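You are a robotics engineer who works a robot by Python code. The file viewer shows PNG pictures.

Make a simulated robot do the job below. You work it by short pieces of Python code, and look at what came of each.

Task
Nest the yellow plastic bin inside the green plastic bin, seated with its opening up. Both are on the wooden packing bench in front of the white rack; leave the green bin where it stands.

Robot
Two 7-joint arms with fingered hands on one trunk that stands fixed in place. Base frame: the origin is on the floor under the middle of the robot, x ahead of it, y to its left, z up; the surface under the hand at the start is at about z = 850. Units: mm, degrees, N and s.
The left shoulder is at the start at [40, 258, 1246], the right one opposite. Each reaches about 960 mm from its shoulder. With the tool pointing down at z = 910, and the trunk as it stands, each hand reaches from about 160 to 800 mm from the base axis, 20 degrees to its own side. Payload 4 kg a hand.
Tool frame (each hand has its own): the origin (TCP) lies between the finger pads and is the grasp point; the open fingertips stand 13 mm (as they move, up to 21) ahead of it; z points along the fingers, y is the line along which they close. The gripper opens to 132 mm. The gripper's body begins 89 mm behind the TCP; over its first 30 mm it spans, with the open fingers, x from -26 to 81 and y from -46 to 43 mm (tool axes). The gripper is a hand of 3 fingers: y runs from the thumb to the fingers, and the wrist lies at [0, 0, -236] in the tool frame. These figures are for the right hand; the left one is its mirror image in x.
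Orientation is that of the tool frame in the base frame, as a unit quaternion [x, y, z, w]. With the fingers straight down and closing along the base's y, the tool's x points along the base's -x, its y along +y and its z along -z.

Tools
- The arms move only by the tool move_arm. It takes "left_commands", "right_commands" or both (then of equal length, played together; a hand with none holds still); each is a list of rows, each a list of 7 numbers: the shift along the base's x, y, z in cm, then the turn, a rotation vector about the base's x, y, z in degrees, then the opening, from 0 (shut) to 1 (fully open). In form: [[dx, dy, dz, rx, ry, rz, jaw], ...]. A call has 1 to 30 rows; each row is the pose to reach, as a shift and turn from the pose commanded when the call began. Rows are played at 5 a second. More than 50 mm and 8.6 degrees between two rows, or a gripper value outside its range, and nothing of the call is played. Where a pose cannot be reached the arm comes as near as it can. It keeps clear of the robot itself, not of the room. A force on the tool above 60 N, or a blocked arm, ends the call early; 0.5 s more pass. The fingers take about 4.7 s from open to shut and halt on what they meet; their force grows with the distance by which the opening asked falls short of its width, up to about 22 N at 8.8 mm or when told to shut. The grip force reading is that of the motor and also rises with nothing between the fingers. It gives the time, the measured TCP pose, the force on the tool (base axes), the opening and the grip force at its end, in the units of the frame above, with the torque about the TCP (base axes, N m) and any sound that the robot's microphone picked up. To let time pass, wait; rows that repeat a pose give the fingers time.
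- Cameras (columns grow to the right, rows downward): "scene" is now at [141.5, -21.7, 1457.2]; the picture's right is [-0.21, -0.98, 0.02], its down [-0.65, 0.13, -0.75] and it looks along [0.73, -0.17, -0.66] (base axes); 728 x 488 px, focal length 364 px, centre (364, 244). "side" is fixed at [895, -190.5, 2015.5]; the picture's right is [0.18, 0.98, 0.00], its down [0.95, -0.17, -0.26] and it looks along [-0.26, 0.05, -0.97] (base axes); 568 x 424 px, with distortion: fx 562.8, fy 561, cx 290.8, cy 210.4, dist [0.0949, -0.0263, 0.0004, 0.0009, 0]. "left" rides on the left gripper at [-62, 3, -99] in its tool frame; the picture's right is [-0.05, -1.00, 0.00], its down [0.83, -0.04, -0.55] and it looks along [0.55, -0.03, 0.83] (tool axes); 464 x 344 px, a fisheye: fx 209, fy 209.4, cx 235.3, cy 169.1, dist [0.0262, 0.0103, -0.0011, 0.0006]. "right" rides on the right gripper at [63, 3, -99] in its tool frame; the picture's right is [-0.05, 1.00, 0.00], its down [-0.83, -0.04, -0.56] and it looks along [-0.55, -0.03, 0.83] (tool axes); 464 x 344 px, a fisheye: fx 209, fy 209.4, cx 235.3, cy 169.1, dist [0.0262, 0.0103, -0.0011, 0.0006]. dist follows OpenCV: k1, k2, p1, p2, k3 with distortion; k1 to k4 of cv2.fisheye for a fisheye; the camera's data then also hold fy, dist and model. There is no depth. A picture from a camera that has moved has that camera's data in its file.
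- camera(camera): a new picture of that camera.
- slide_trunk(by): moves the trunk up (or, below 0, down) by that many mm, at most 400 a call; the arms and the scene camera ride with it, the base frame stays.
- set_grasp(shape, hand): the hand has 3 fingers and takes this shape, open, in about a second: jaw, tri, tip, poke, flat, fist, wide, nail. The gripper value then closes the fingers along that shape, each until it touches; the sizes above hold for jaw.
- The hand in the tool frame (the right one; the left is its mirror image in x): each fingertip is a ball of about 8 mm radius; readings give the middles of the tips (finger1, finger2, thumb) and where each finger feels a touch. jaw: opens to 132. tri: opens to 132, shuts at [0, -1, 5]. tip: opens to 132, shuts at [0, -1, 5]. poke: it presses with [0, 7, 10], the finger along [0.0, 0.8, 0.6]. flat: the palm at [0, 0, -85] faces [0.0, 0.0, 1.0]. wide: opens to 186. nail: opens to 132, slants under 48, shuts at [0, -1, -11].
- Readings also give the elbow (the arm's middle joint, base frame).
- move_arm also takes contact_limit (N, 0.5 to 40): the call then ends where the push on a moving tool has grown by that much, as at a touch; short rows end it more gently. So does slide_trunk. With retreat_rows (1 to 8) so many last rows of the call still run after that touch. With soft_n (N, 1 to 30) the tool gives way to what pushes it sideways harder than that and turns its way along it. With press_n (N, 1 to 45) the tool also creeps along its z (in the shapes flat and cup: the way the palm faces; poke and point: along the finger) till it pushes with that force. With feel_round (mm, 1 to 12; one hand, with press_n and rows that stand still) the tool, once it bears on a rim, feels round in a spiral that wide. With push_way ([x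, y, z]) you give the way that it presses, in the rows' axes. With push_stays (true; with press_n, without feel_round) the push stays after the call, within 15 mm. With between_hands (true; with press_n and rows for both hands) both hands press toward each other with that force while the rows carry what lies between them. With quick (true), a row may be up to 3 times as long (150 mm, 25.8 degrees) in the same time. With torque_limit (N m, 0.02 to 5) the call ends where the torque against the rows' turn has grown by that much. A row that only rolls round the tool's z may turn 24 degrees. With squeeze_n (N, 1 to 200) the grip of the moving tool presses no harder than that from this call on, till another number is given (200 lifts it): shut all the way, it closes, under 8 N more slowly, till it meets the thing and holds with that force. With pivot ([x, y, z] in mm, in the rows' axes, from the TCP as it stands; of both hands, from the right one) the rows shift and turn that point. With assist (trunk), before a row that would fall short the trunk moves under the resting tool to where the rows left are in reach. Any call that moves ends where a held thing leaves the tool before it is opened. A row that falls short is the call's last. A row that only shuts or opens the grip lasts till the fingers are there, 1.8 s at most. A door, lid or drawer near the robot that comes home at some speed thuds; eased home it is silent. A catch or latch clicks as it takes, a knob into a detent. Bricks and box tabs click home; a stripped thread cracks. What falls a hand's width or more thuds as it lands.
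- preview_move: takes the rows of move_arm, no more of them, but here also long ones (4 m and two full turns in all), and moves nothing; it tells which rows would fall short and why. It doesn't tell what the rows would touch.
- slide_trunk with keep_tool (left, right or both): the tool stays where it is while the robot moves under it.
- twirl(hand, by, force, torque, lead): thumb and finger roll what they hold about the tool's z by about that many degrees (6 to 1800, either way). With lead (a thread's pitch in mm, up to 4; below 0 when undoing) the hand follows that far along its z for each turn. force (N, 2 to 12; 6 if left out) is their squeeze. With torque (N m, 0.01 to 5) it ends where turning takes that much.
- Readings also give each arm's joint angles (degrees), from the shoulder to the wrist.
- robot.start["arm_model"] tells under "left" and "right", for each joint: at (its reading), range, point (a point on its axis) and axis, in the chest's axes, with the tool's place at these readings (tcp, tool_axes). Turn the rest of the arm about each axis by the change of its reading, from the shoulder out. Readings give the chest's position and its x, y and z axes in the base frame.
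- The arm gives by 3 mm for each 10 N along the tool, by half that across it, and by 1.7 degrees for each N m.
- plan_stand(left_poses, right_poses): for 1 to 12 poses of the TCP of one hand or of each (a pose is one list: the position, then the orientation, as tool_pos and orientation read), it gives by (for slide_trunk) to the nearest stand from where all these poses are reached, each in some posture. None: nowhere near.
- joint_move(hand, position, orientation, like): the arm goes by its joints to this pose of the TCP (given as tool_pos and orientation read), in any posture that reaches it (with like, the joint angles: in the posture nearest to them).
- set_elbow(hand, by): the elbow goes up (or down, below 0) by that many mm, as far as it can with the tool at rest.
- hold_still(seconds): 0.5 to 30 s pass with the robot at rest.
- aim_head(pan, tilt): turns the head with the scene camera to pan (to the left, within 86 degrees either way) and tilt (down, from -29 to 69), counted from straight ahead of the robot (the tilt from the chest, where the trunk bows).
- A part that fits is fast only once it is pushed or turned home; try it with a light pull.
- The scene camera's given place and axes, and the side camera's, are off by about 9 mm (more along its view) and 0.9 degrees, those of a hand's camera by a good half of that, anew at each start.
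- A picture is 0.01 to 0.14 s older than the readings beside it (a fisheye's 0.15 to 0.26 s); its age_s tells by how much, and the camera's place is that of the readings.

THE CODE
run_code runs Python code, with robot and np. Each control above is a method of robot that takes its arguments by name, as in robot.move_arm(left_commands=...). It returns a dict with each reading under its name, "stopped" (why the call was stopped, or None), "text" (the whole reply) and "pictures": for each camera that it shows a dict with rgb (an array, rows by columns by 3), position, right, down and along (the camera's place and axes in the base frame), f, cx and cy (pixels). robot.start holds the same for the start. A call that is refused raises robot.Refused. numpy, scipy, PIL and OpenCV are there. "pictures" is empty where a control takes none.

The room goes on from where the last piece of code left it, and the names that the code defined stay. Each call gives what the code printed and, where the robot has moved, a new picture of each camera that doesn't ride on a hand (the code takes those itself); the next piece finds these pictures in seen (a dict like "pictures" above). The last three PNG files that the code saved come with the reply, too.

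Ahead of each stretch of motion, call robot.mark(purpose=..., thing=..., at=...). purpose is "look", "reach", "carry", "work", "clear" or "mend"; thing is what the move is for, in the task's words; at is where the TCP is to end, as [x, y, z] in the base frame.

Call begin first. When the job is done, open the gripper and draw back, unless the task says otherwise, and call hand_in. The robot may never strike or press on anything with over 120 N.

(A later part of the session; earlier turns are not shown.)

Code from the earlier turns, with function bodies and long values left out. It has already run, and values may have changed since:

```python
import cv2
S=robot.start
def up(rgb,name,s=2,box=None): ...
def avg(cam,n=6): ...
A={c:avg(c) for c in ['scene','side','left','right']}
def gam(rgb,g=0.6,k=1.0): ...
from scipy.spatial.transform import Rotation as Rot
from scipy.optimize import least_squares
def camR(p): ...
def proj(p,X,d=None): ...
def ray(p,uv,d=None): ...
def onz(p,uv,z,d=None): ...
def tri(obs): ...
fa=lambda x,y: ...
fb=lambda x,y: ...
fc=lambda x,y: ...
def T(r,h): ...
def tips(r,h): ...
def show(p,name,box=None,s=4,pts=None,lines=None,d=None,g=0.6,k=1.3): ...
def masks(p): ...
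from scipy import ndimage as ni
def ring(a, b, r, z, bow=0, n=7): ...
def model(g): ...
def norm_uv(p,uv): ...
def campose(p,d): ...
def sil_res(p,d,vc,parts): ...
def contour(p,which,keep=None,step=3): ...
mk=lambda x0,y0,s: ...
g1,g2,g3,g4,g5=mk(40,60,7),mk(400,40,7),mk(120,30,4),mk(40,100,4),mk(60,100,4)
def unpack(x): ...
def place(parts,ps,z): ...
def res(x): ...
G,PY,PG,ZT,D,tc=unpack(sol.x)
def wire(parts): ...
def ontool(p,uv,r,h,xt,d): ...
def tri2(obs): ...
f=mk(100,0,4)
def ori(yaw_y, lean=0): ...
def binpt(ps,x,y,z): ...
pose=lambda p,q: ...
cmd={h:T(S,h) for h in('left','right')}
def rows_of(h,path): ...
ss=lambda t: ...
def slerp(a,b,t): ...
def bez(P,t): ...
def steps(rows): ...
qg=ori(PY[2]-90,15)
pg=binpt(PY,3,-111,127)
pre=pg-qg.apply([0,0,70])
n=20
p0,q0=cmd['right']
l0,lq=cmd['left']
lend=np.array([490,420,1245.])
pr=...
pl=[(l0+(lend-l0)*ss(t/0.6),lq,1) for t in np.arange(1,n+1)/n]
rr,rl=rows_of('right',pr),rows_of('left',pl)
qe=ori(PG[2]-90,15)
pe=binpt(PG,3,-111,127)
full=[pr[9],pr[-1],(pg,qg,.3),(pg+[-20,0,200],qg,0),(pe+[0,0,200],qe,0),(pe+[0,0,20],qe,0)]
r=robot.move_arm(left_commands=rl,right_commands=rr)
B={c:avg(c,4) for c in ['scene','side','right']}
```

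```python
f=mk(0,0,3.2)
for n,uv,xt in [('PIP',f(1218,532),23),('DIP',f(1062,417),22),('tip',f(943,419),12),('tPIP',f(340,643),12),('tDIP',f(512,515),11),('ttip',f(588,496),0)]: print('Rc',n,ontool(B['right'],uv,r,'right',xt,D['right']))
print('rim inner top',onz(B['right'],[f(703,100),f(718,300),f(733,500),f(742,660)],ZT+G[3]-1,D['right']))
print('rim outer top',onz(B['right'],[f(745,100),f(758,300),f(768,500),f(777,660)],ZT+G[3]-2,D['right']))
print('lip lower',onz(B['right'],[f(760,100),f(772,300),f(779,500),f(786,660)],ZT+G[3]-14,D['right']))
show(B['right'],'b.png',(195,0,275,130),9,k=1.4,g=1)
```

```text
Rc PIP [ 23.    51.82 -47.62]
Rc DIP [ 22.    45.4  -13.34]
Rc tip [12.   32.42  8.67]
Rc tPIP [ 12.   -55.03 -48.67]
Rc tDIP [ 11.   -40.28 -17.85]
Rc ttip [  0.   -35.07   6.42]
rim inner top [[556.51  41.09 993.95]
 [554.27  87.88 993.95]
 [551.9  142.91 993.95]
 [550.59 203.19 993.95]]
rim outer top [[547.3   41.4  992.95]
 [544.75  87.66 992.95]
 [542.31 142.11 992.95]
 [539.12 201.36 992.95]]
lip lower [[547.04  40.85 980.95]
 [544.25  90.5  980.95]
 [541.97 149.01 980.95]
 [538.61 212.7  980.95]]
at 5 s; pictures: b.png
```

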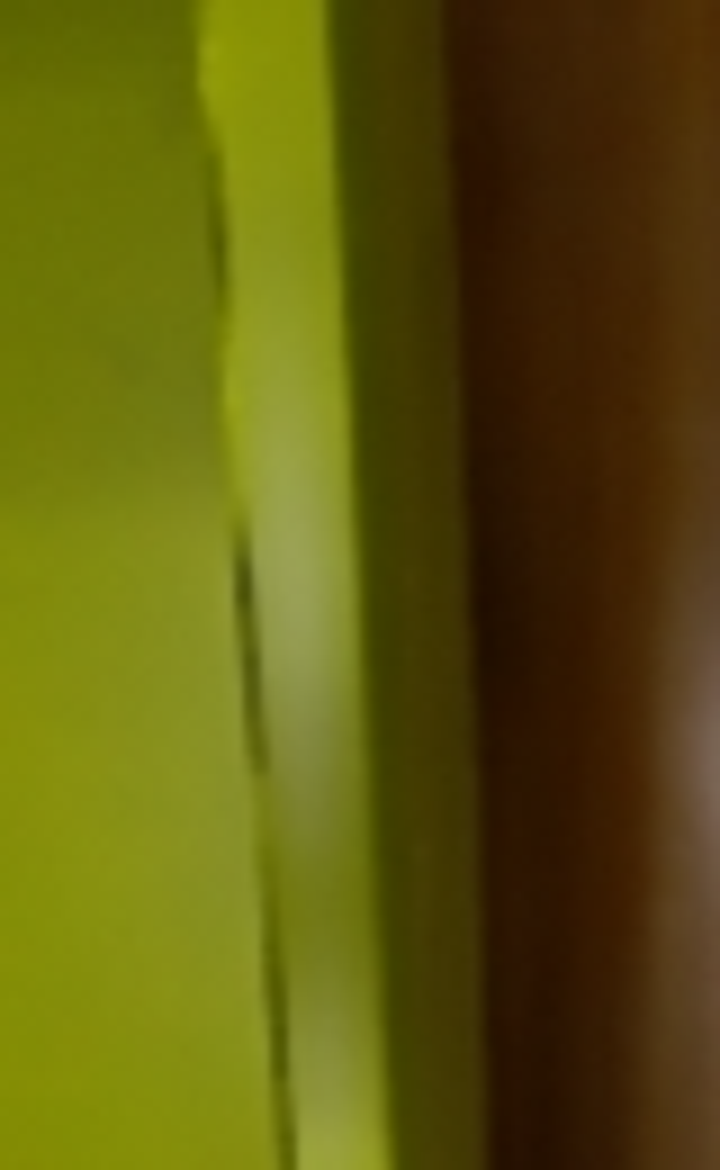

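```python
def brief(r,h='right'):
    print('\n'.join(l for l in r['text'].split('\n') if not l.startswith(('left','trunk','head','chest axes'))))
def go(path,h='right',**kw):
    rows=rows_of(h,path); r=robot.move_arm(**{h+'_commands':rows},**kw)
    cmd[h]=(np.array(path[-1][0],float),path[-1][1]) if not r['stopped'] else T(r,h)
    brief(r); return r
qg=ori(PY[2]-90,30); pg=np.array([553.3,111.3,967.0])
p0,q0=cmd['right']; n=8
path=[(p0+(pg-p0)*ss(t),slerp(q0,qg,ss(t/0.9)),0.36-0.10*t) for t in np.arange(1,n+1)/n]+[(pg,qg,j) for j in (0.13,0,0,0)]
robot.mark(purpose='reach',thing='yellow plastic bin',at=[float(v) for v in pg])
r=go(path); r_grip=r
B={c:avg(c,4) for c in ['scene','side','right','left']}; B_grip=B
show(B['right'],'a.png',None,3.2,tips(r,'right'),lines=wire(place(model(G),PY,ZT)),d=D['right'],k=1)
show(B['left'],'b.png',(232,0,464,200),5,lines=wire(place(model(G),PY,ZT)),d=D['left'],k=1.1)
```

```text
time: 9.5
right_tool_pos: [552.6, 112.7, 968.7]
right_orientation: [0.698, -0.669, 0.178, -0.185]
right_wrist_force: [-0.1, 0.7, 0.7]
right_mean force: [-0.02, 0.06, -0.1]
right_moment: [-0.04, 0.17, 0.01]
right_opening: 5.8
right_grasp_force: 22.1
right_shape: jaw
right_fingertips: [[12.9, 4.6, 3.9], [-11.9, 3.7, 4.6], [0.4, -10.5, 2.8]]
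right_touch: [[12.5, -0.4, 7.0], [-11.0, 0.3, 7.5], [0.0, -6.3, 1.1]]
right_joint angles: [103.5, 3.4, -104.9, 83.1, -110.3, 71.1, 83.7]
right_elbow: [380.6, -248.4, 1288.7]
right joints allow a turn about the tool's z of: [120.0, -250.0]
chest position: [4.0, 4.0, 1249.5]
at 10 s; pictures: scene, side, a.png, b.png
```

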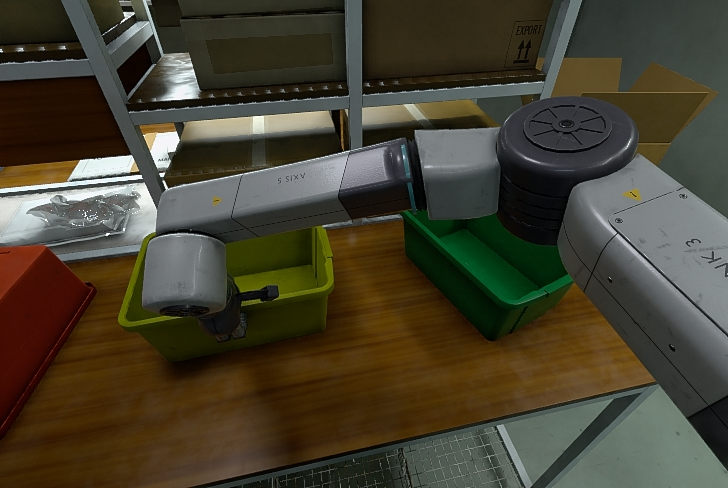

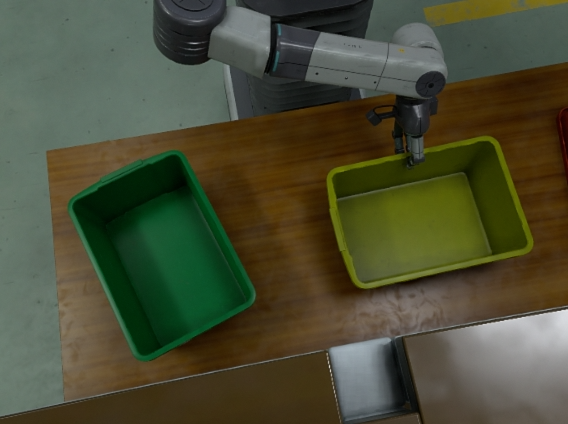

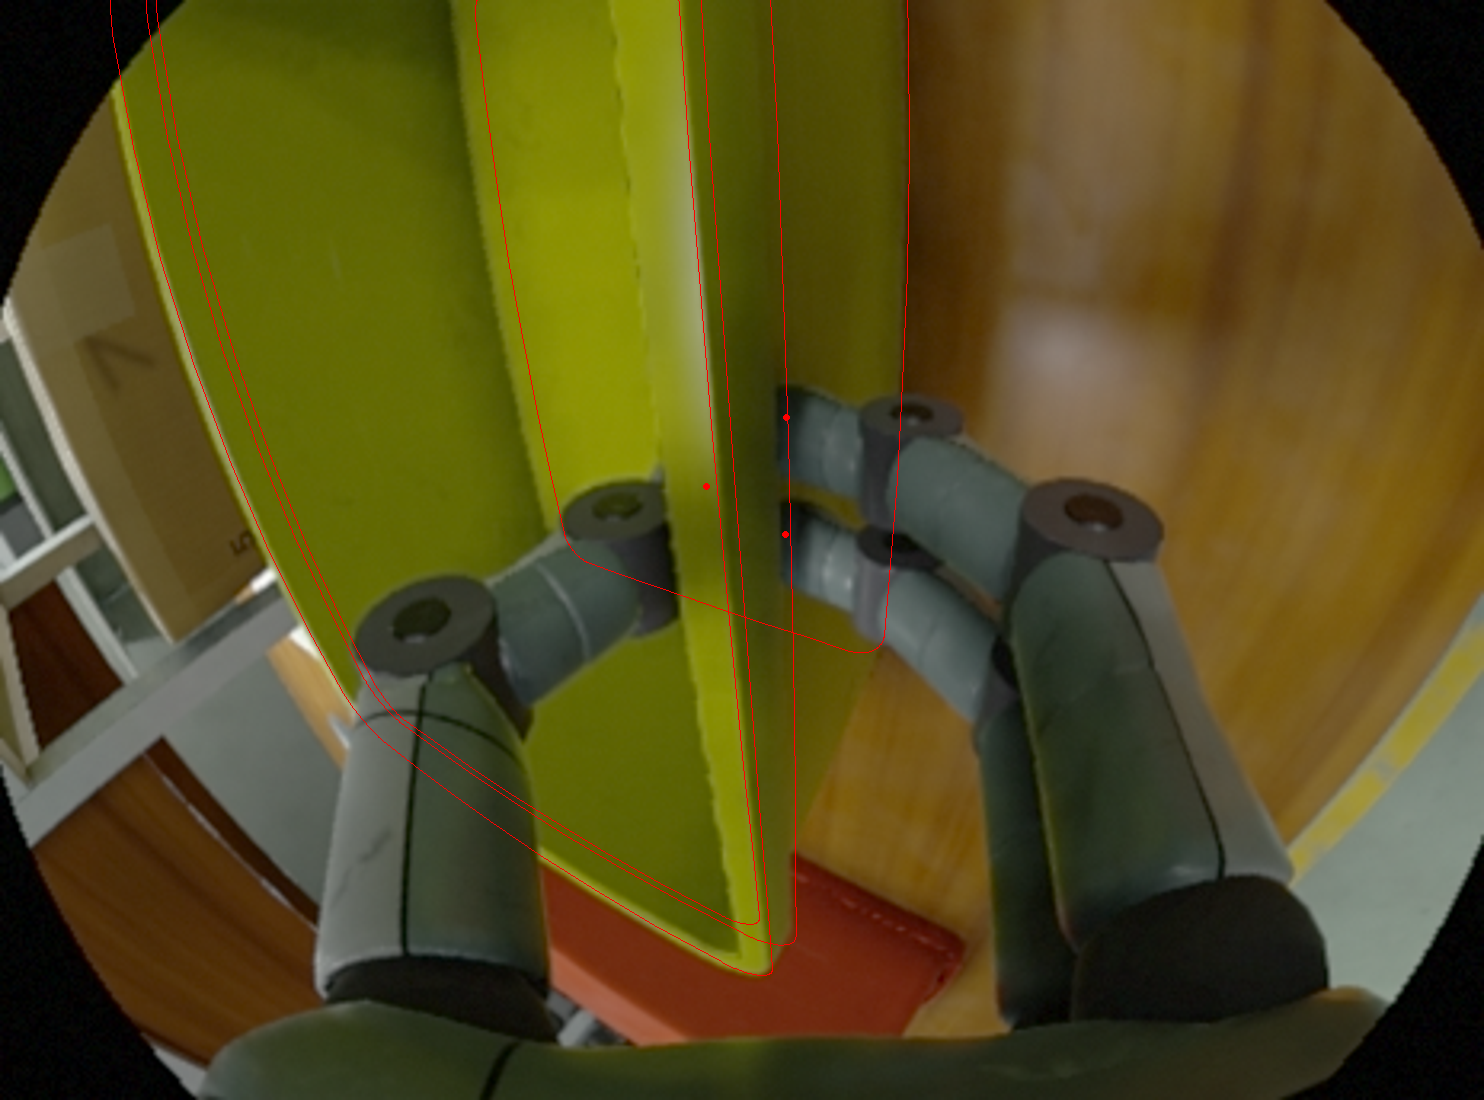

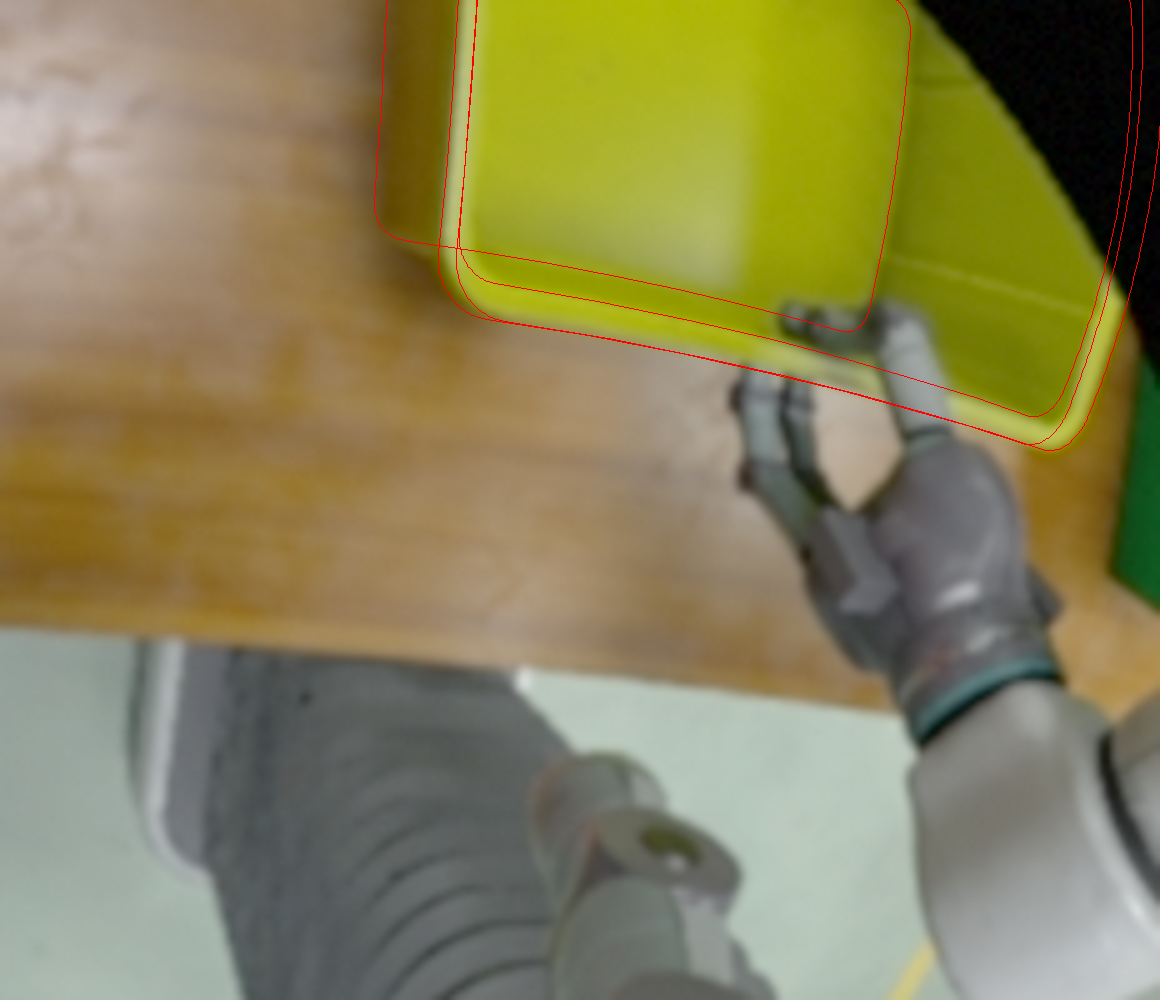

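```python
pe=binpt(PG,3,-105.5,118+30)
robot.mark(purpose='carry',thing='yellow plastic bin',at=[float(v) for v in pe])
p0,q0=cmd['right']; n=7
r=go([(p0+np.array([-5,0,80])*ss(t),q0,0) for t in np.arange(1,n+1)/n]); r_lift=r
B={c:avg(c,4) for c in ['scene','side','right','left']}
def binparts(p,q): return [q.apply(X)+p for X in model(G)]
def rel(tp,bp): return tp[1].inv().apply(bp[0]-tp[0]),tp[1].inv()*bp[1]
def comp(tp,rl): return tp[0]+tp[1].apply(rl[0]),tp[1]*rl[1]
Y0=(np.array([PY[0]+1,PY[1],ZT]),Rot.from_euler('z',PY[2],degrees=True))
REL0=rel(T(r_grip,'right'),Y0)
Lw=wire(binparts(*comp(T(r,'right'),REL0)))
show(B['right'],'a.png',None,3.2,tips(r,'right'),lines=Lw,d=D['right'],k=1)
show(B['left'],'b.png',(232,0,464,200),5,lines=Lw,d=D['left'],k=1.1)
```

```text
time: 11.3
right_tool_pos: [547.5, 111.8, 1048.2]
right_orientation: [0.697, -0.669, 0.178, -0.187]
right_wrist_force: [0.8, -0.3, -2.7]
right_moment: [0.02, 0.3, 0.01]
right_opening: 5.8
right_grasp_force: 21.8
right_shape: jaw
right_fingertips: [[12.9, 4.6, 3.9], [-11.4, 5.3, 3.8], [-0.9, -12.2, 2.9]]
right_touch: [[12.1, 1.0, 7.2], [-11.0, 1.4, 9.0], [0.1, -5.8, -0.3]]
right_joint angles: [110.1, 5.4, -100.5, 85.3, -104.3, 75.8, 81.0]
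right_elbow: [372.5, -258.7, 1329.7]
right joints allow a turn about the tool's z of: [120.0, -250.0]
chest position: [4.0, 4.0, 1249.7]
at 11 s; pictures: scene, side, a.png, b.png
```

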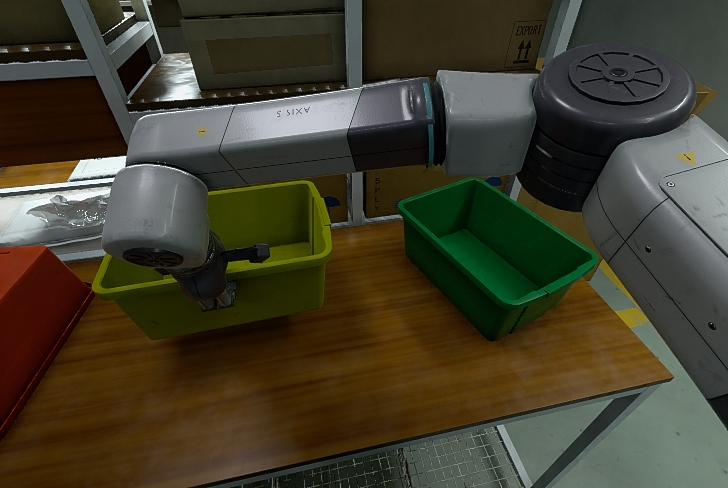

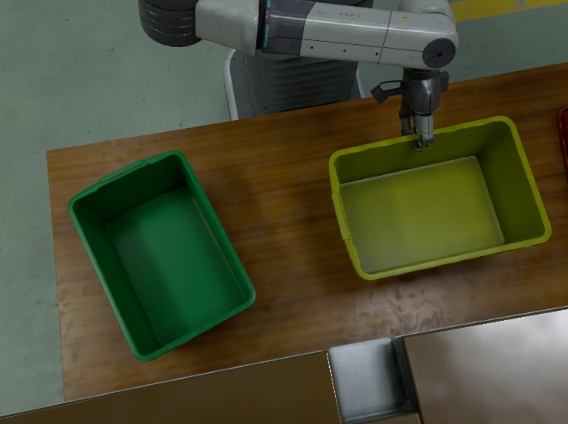

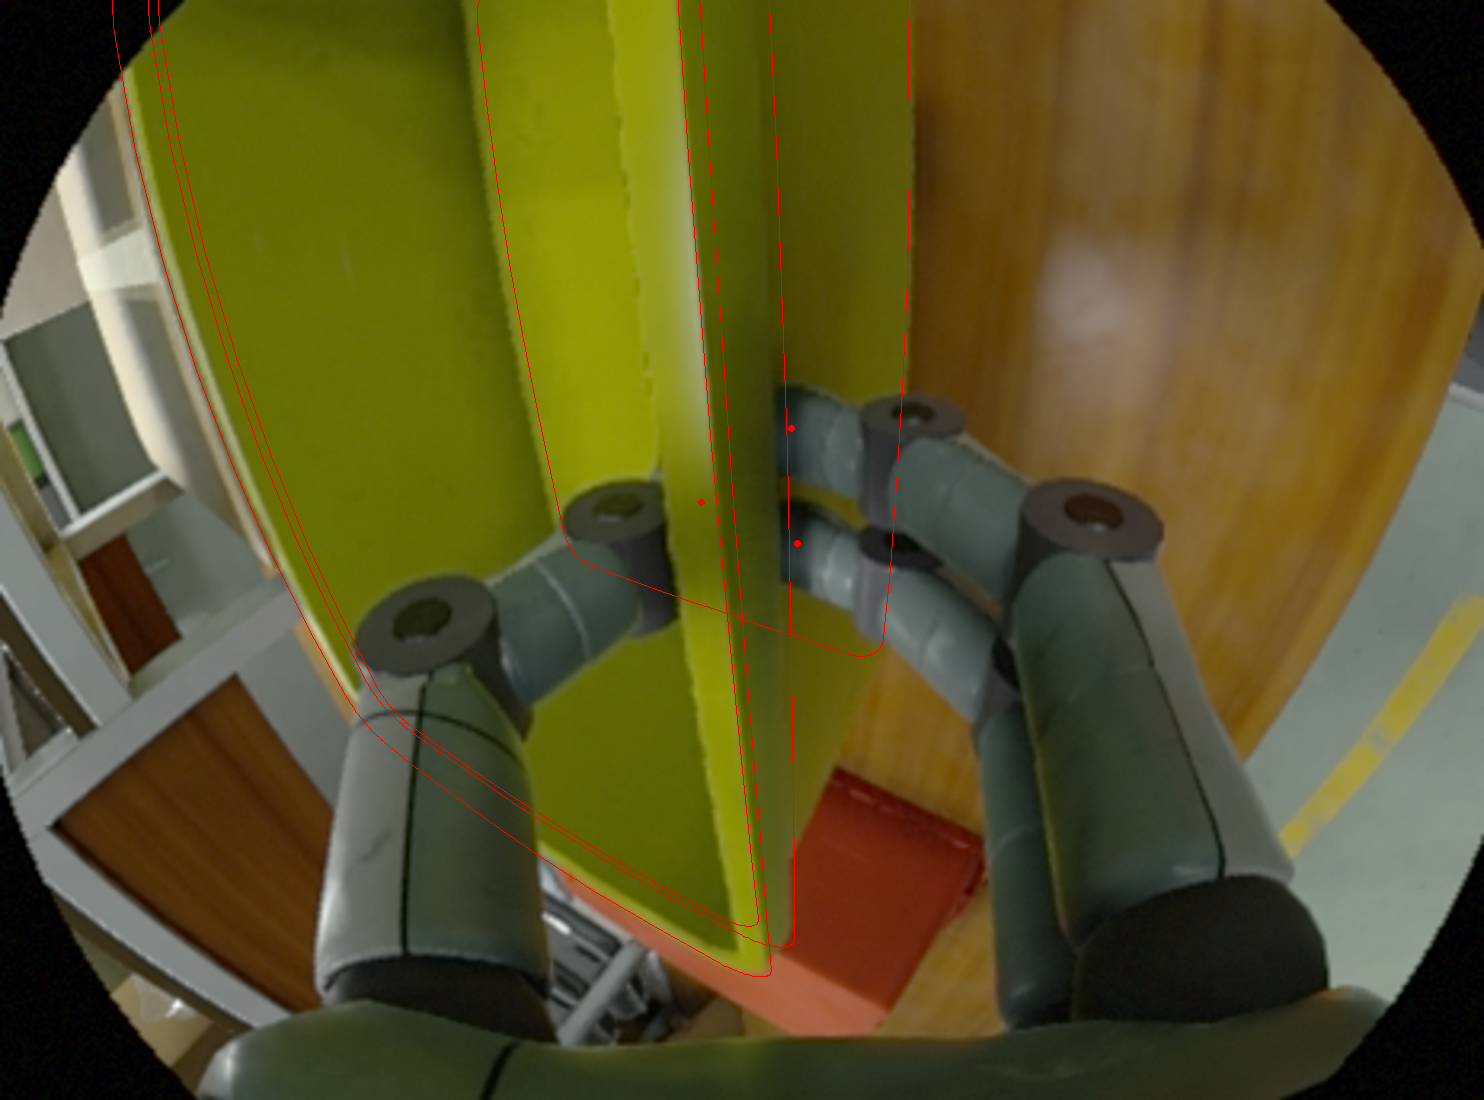

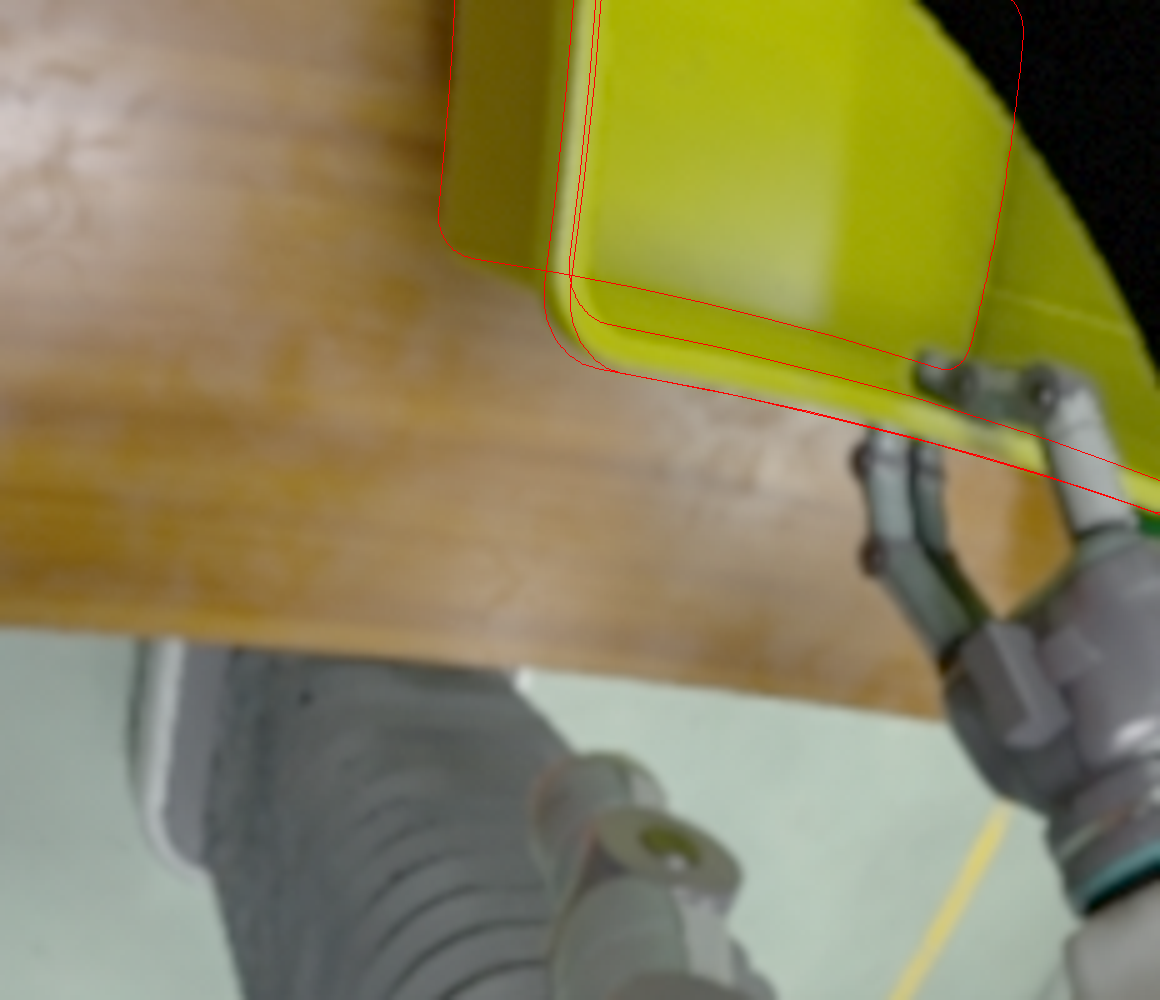

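```python
def masks(p):
    h=cv2.cvtColor(np.asarray(p['rgb']).astype(np.float32)/255,cv2.COLOR_RGB2HSV)
    y=(h[...,0]>52)&(h[...,0]<85)&(h[...,1]>0.4)&(h[...,2]>0.05)
    g=(h[...,0]>90)&(h[...,0]<170)&((h[...,1]>0.42)|((h[...,1]>0.27)&(h[...,2]>0.3)))&(h[...,2]>0.03)
    out=[]
    for m in (y,g):
        m=ni.binary_opening(m,iterations=1); l,n=ni.label(m)
        if n==0: out.append(m); continue
        sz=np.bincount(l.ravel());sz[0]=0
        m=np.isin(l,np.where(sz>300)[0]); out.append(ni.binary_fill_holes(m))
    return out
def fitpose(B,cs,which,init,gate=6,prior=(10,10,10,5,5,5),scale=False):
    obs=[]
    for c in cs:
        try: vc=norm_uv(B[c],contour(B[c],which,step=2))
        except Exception as e: print(c,e); continue
        e=sil_res(B[c],D[c],vc,binparts(*init)); obs.append((c,vc[np.abs(e)<gate]))
    def ps(x): return init[0]+x[:3],init[1]*Rot.from_rotvec(x[3:6],degrees=True)
    def f(x):
        p,q=ps(x); parts=[q.apply(X*(1+x[6]/100))+p for X in model(G)]
        return np.concatenate([sil_res(B[c],D[c],vc,parts) for c,vc in obs]+[x/np.r_[prior,10 if scale else 1e-3]])
    s=least_squares(f,np.zeros(7),loss='cauchy',f_scale=1.0)
    p,q=ps(s.x); print('fit',[(c,len(v)) for c,v in obs],'d',s.x,'pos',p,'ypr',q.as_euler('ZYX',degrees=True),'med',np.median(np.abs(s.fun)).round(2)); return p,q
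G0=(np.array([PG[0],PG[1],ZT]),Rot.from_euler('z',PG[2],degrees=True))
fl=(10,10,.01,.01,.01,5)
for cs in (['side'],['scene'],['right']):
    fitpose(A,cs,1,G0,prior=fl,scale=True,gate=4); fitpose(A,cs,0,Y0,prior=fl,scale=True,gate=4)
Y1=fitpose(B,['scene','side','left'],0,comp(T(r,'right'),REL0))
Lw=wire(binparts(*Y1))+wire(binparts(*G0))
show(B['scene'],'a.png',(80,160,620,380),3,lines=Lw,d=D['scene']);show(B['side'],'b.png',(50,100,560,380),3,lines=Lw,d=D['side'])
```

```text
fit [('side', 269)] d [ 0.33 -1.75  0.    0.    0.   -0.    0.59] pos [ 651.82 -386.21  848.88] ypr [-161.8    0.     0. ] med 0.28
fit [('side', 283)] d [-0.84 -0.21  0.   -0.   -0.    0.11  0.25] pos [658.94 119.14 848.88] ypr [-87.44  -0.    -0.  ] med 0.31
fit [('scene', 196)] d [ 1.53  0.51  0.    0.   -0.    0.   -0.08] pos [ 653.03 -383.94  848.88] ypr [-161.79   -0.      0.  ] med 0.26
fit [('scene', 291)] d [-0.91 -0.13 -0.   -0.   -0.    0.25  0.14] pos [658.86 119.21 848.88] ypr [-87.3  -0.   -0. ] med 0.23
fit [('right', 215)] d [ 0.08 -0.39  0.   -0.   -0.   -0.19  0.05] pos [ 651.58 -384.85  848.88] ypr [-161.98   -0.     -0.  ] med 0.18
fit [('right', 167)] d [-1.2  -0.22 -0.   -0.   -0.   -0.13 -0.16] pos [658.58 119.13 848.88] ypr [-87.67  -0.    -0.  ] med 0.47
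fit [('scene', 254), ('side', 303), ('left', 67)] d [-2.66 -0.64 -0.23 -1.62 -0.55  0.08  0.  ] pos [652.38 118.12 928.49] ypr [-87.5   -0.37  -1.44] med 0.35
at 11 s; pictures: a.png, b.png
```

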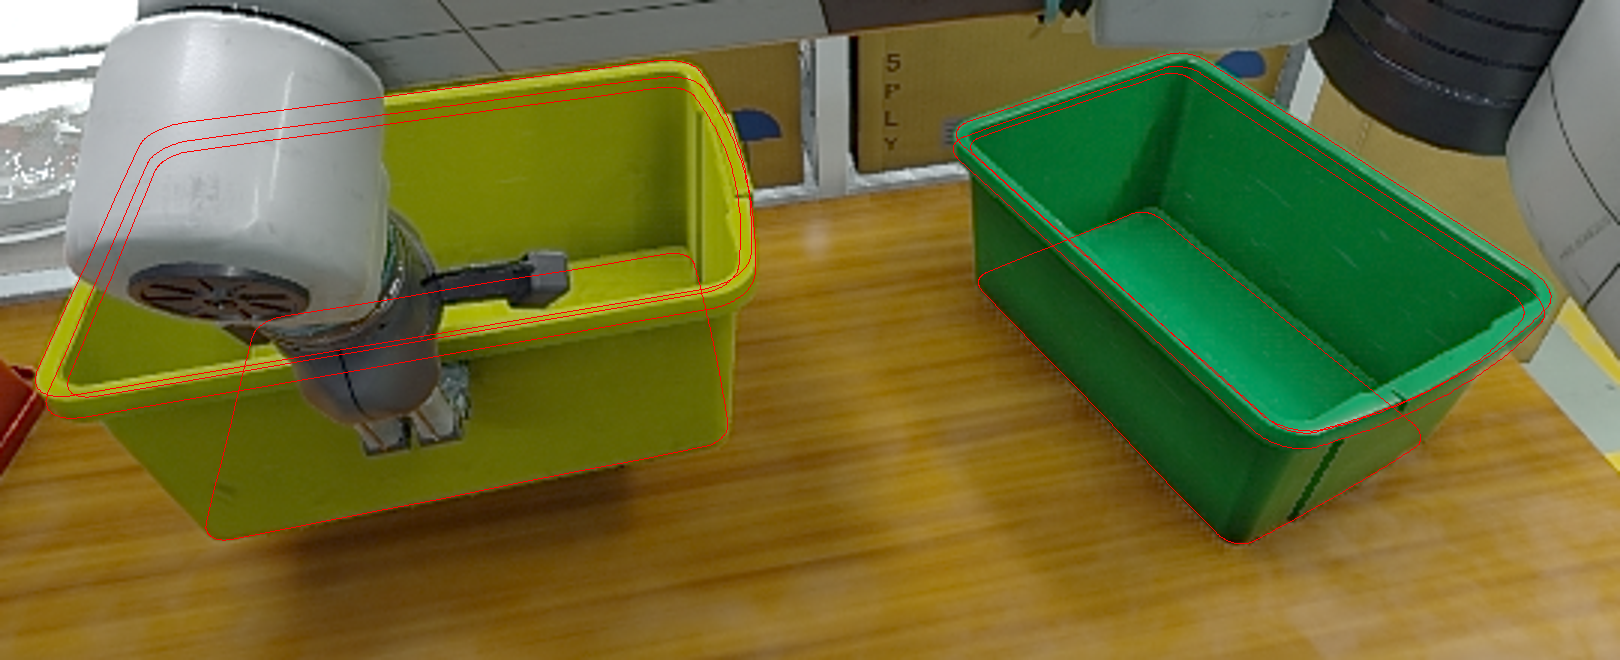

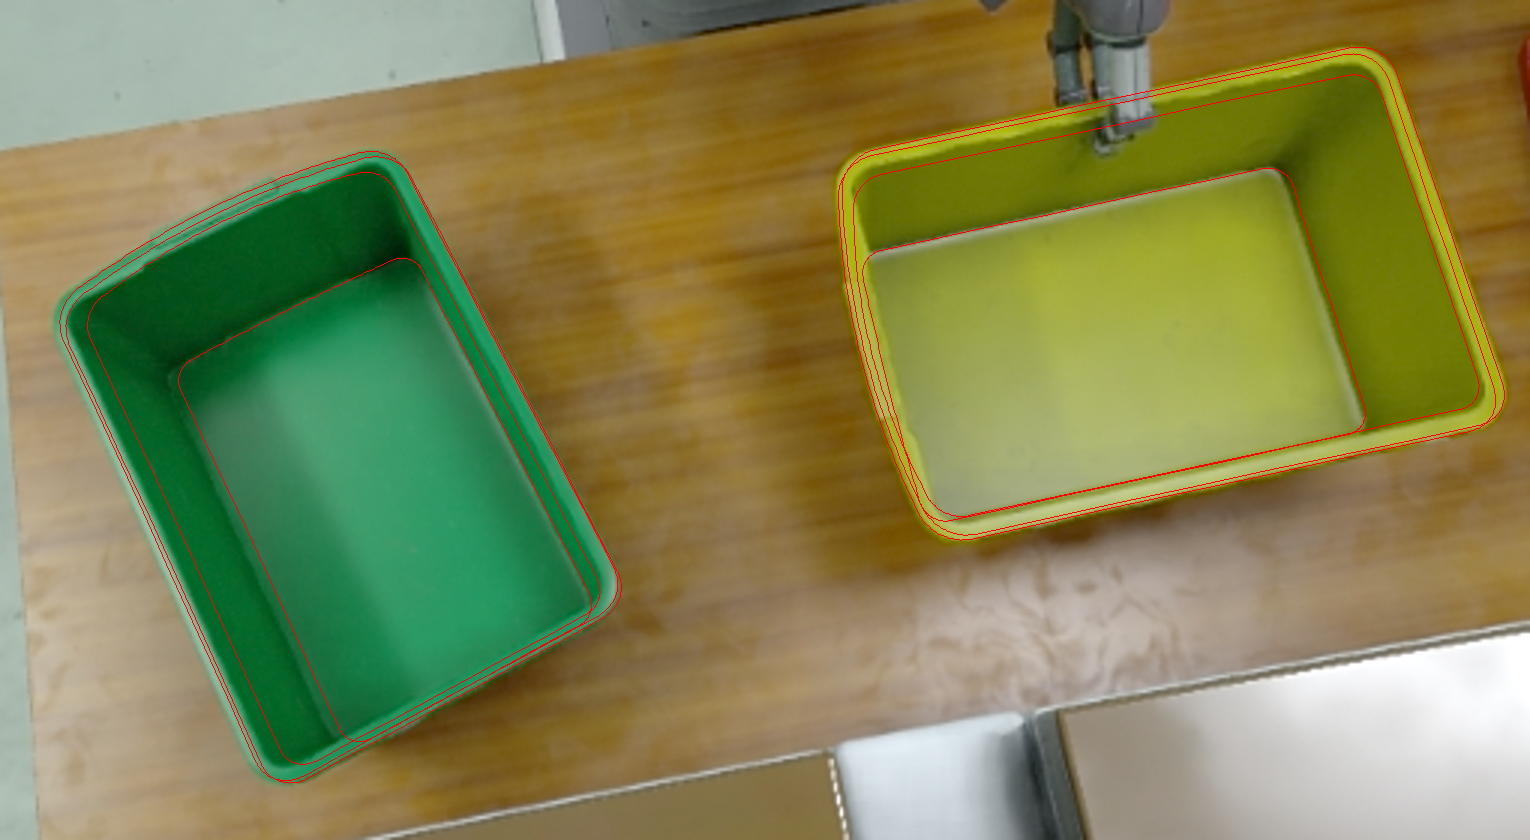

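```python
G0=(np.array([652,-385,ZT]),Rot.from_euler('z',-161.85,degrees=True))
RELc=rel(Y1,cmd['right'])   # commanded tool pose in the bin's frame
n=24; end=G0[0]+[0,0,146+22]
bp=[(bez([Y1[0],[645,110,1090],[600,-40,1050],[640,-385,1085],end],ss(t)),slerp(Y1[1],G0[1],ss((t-0.08)/0.85))) for t in np.arange(1,n+1)/n]
from scipy.spatial import cKDTree
gw=cKDTree(np.vstack(wire(binparts(*G0))))
for b in bp[1::2]:
    W=np.vstack(wire(binparts(*b))); print(b[0],'xmax %.0f'%W[:,0].max(),'gap %.0f'%gw.query(W)[0].min())
path=[(*comp(b,RELc),0) for b in bp]; rr=rows_of('right',path); print(steps(rr))
low=[(*comp((G0[0]+[0,0,z],G0[1]),RELc),0) for z in (100,40)]
print(robot.preview_move(right_commands=rows_of('right',path+low))['text'])
```

```text
[651.72 117.15 940.75] xmax 780 gap 190
[649.15 110.97 970.15] xmax 772 gap 191
[ 643.99   91.8  1003.87] xmax 778 gap 170
[ 637.04   51.46 1031.94] xmax 789 gap 138
[ 630.73  -13.98 1050.19] xmax 801 gap 93
[ 627.77 -100.43 1059.09] xmax 813 gap 65
[ 629.51 -195.2  1060.65] xmax 824 gap 66
[ 635.08 -280.83 1056.3 ] xmax 832 gap 62
[ 641.98 -342.35 1046.8 ] xmax 838 gap 52
[ 647.7  -374.5  1033.94] xmax 840 gap 42
[ 650.99 -384.21 1022.01] xmax 841 gap 33
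[ 652.   -385.   1016.88] xmax 842 gap 29
(np.float64(40.52861312959547), np.float64(5.455685671114303))
every row is in reach
right fingertips at the last pose, as now bent (base frame): [[602.0, -285.0, 1000.0], [625.0, -277.0, 1000.0], [618.0, -294.0, 1010.0]]
at 11 s; pictures: scene, side
```

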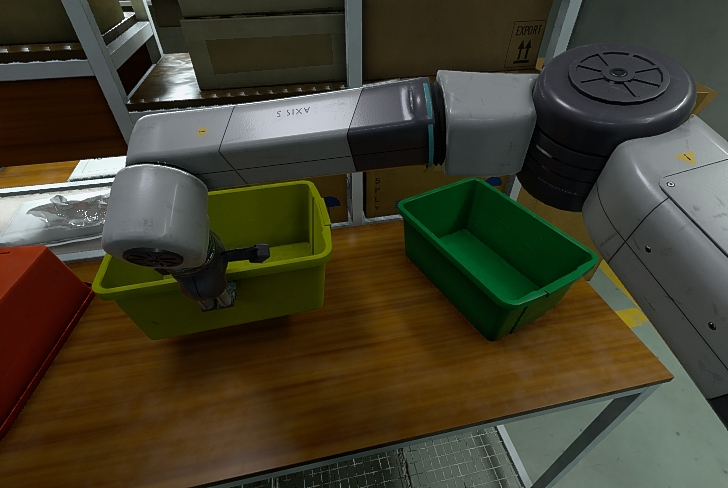

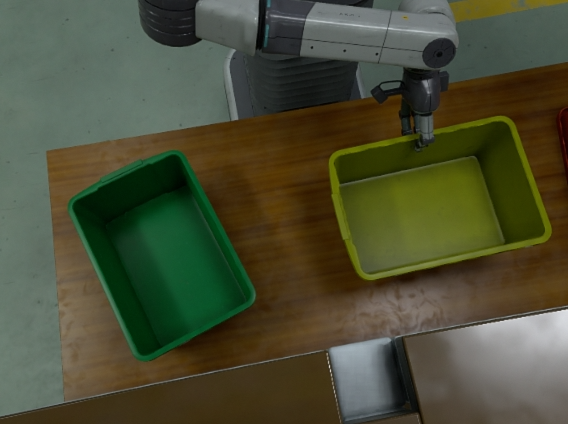

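```python
robot.mark(purpose='carry',thing='yellow plastic bin',at=[float(v) for v in low[-1][0]])
r=go(path); r_hover=r
B={c:avg(c,4) for c in ['scene','side','right']}
Y2=fitpose(B,['scene','side'],0,bp[-1])
Lw=wire(binparts(*Y2))+wire(binparts(*G0))
show(B['scene'],'a.png',(340,80,700,360),4,lines=Lw,d=D['scene']);show(B['side'],'b.png',(0,80,320,380),4,lines=Lw,d=D['side'])
show(B['right'],'c.png',None,3.2,lines=Lw,d=D['right'],k=1)
```

```text
time: 17.1
right_tool_pos: [614.4, -283.3, 1133.9]
right_orientation: [-0.151, 0.951, -0.266, 0.048]
right_wrist_force: [0.0, 0.8, -3.4]
right_moment: [0.3, 0.07, 0.01]
right_opening: 5.8
right_grasp_force: 22.4
right_shape: jaw
right_fingertips: [[12.9, 4.6, 3.9], [-11.4, 5.3, 3.8], [-0.9, -12.2, 2.9]]
right_touch: [[12.5, 0.3, 7.8], [-10.9, 0.5, 9.4], [-0.3, -6.4, -0.1]]
right_joint angles: [119.0, 36.7, -106.8, 81.4, -100.7, 102.3, 110.4]
right_elbow: [309.9, -437.0, 1351.8]
right joints allow a turn about the tool's z of: [60.0, -280.0]
chest position: [4.9, 0.2, 1248.8]
fit [('scene', 245), ('side', 317)] d [-1.59 -4.2   0.67  0.29  0.28  0.53  0.  ] pos [ 650.41 -389.2  1017.55] ypr [-161.32    0.28    0.29] med 0.6
at 17 s; pictures: scene, side, a.png, b.png, c.png
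```

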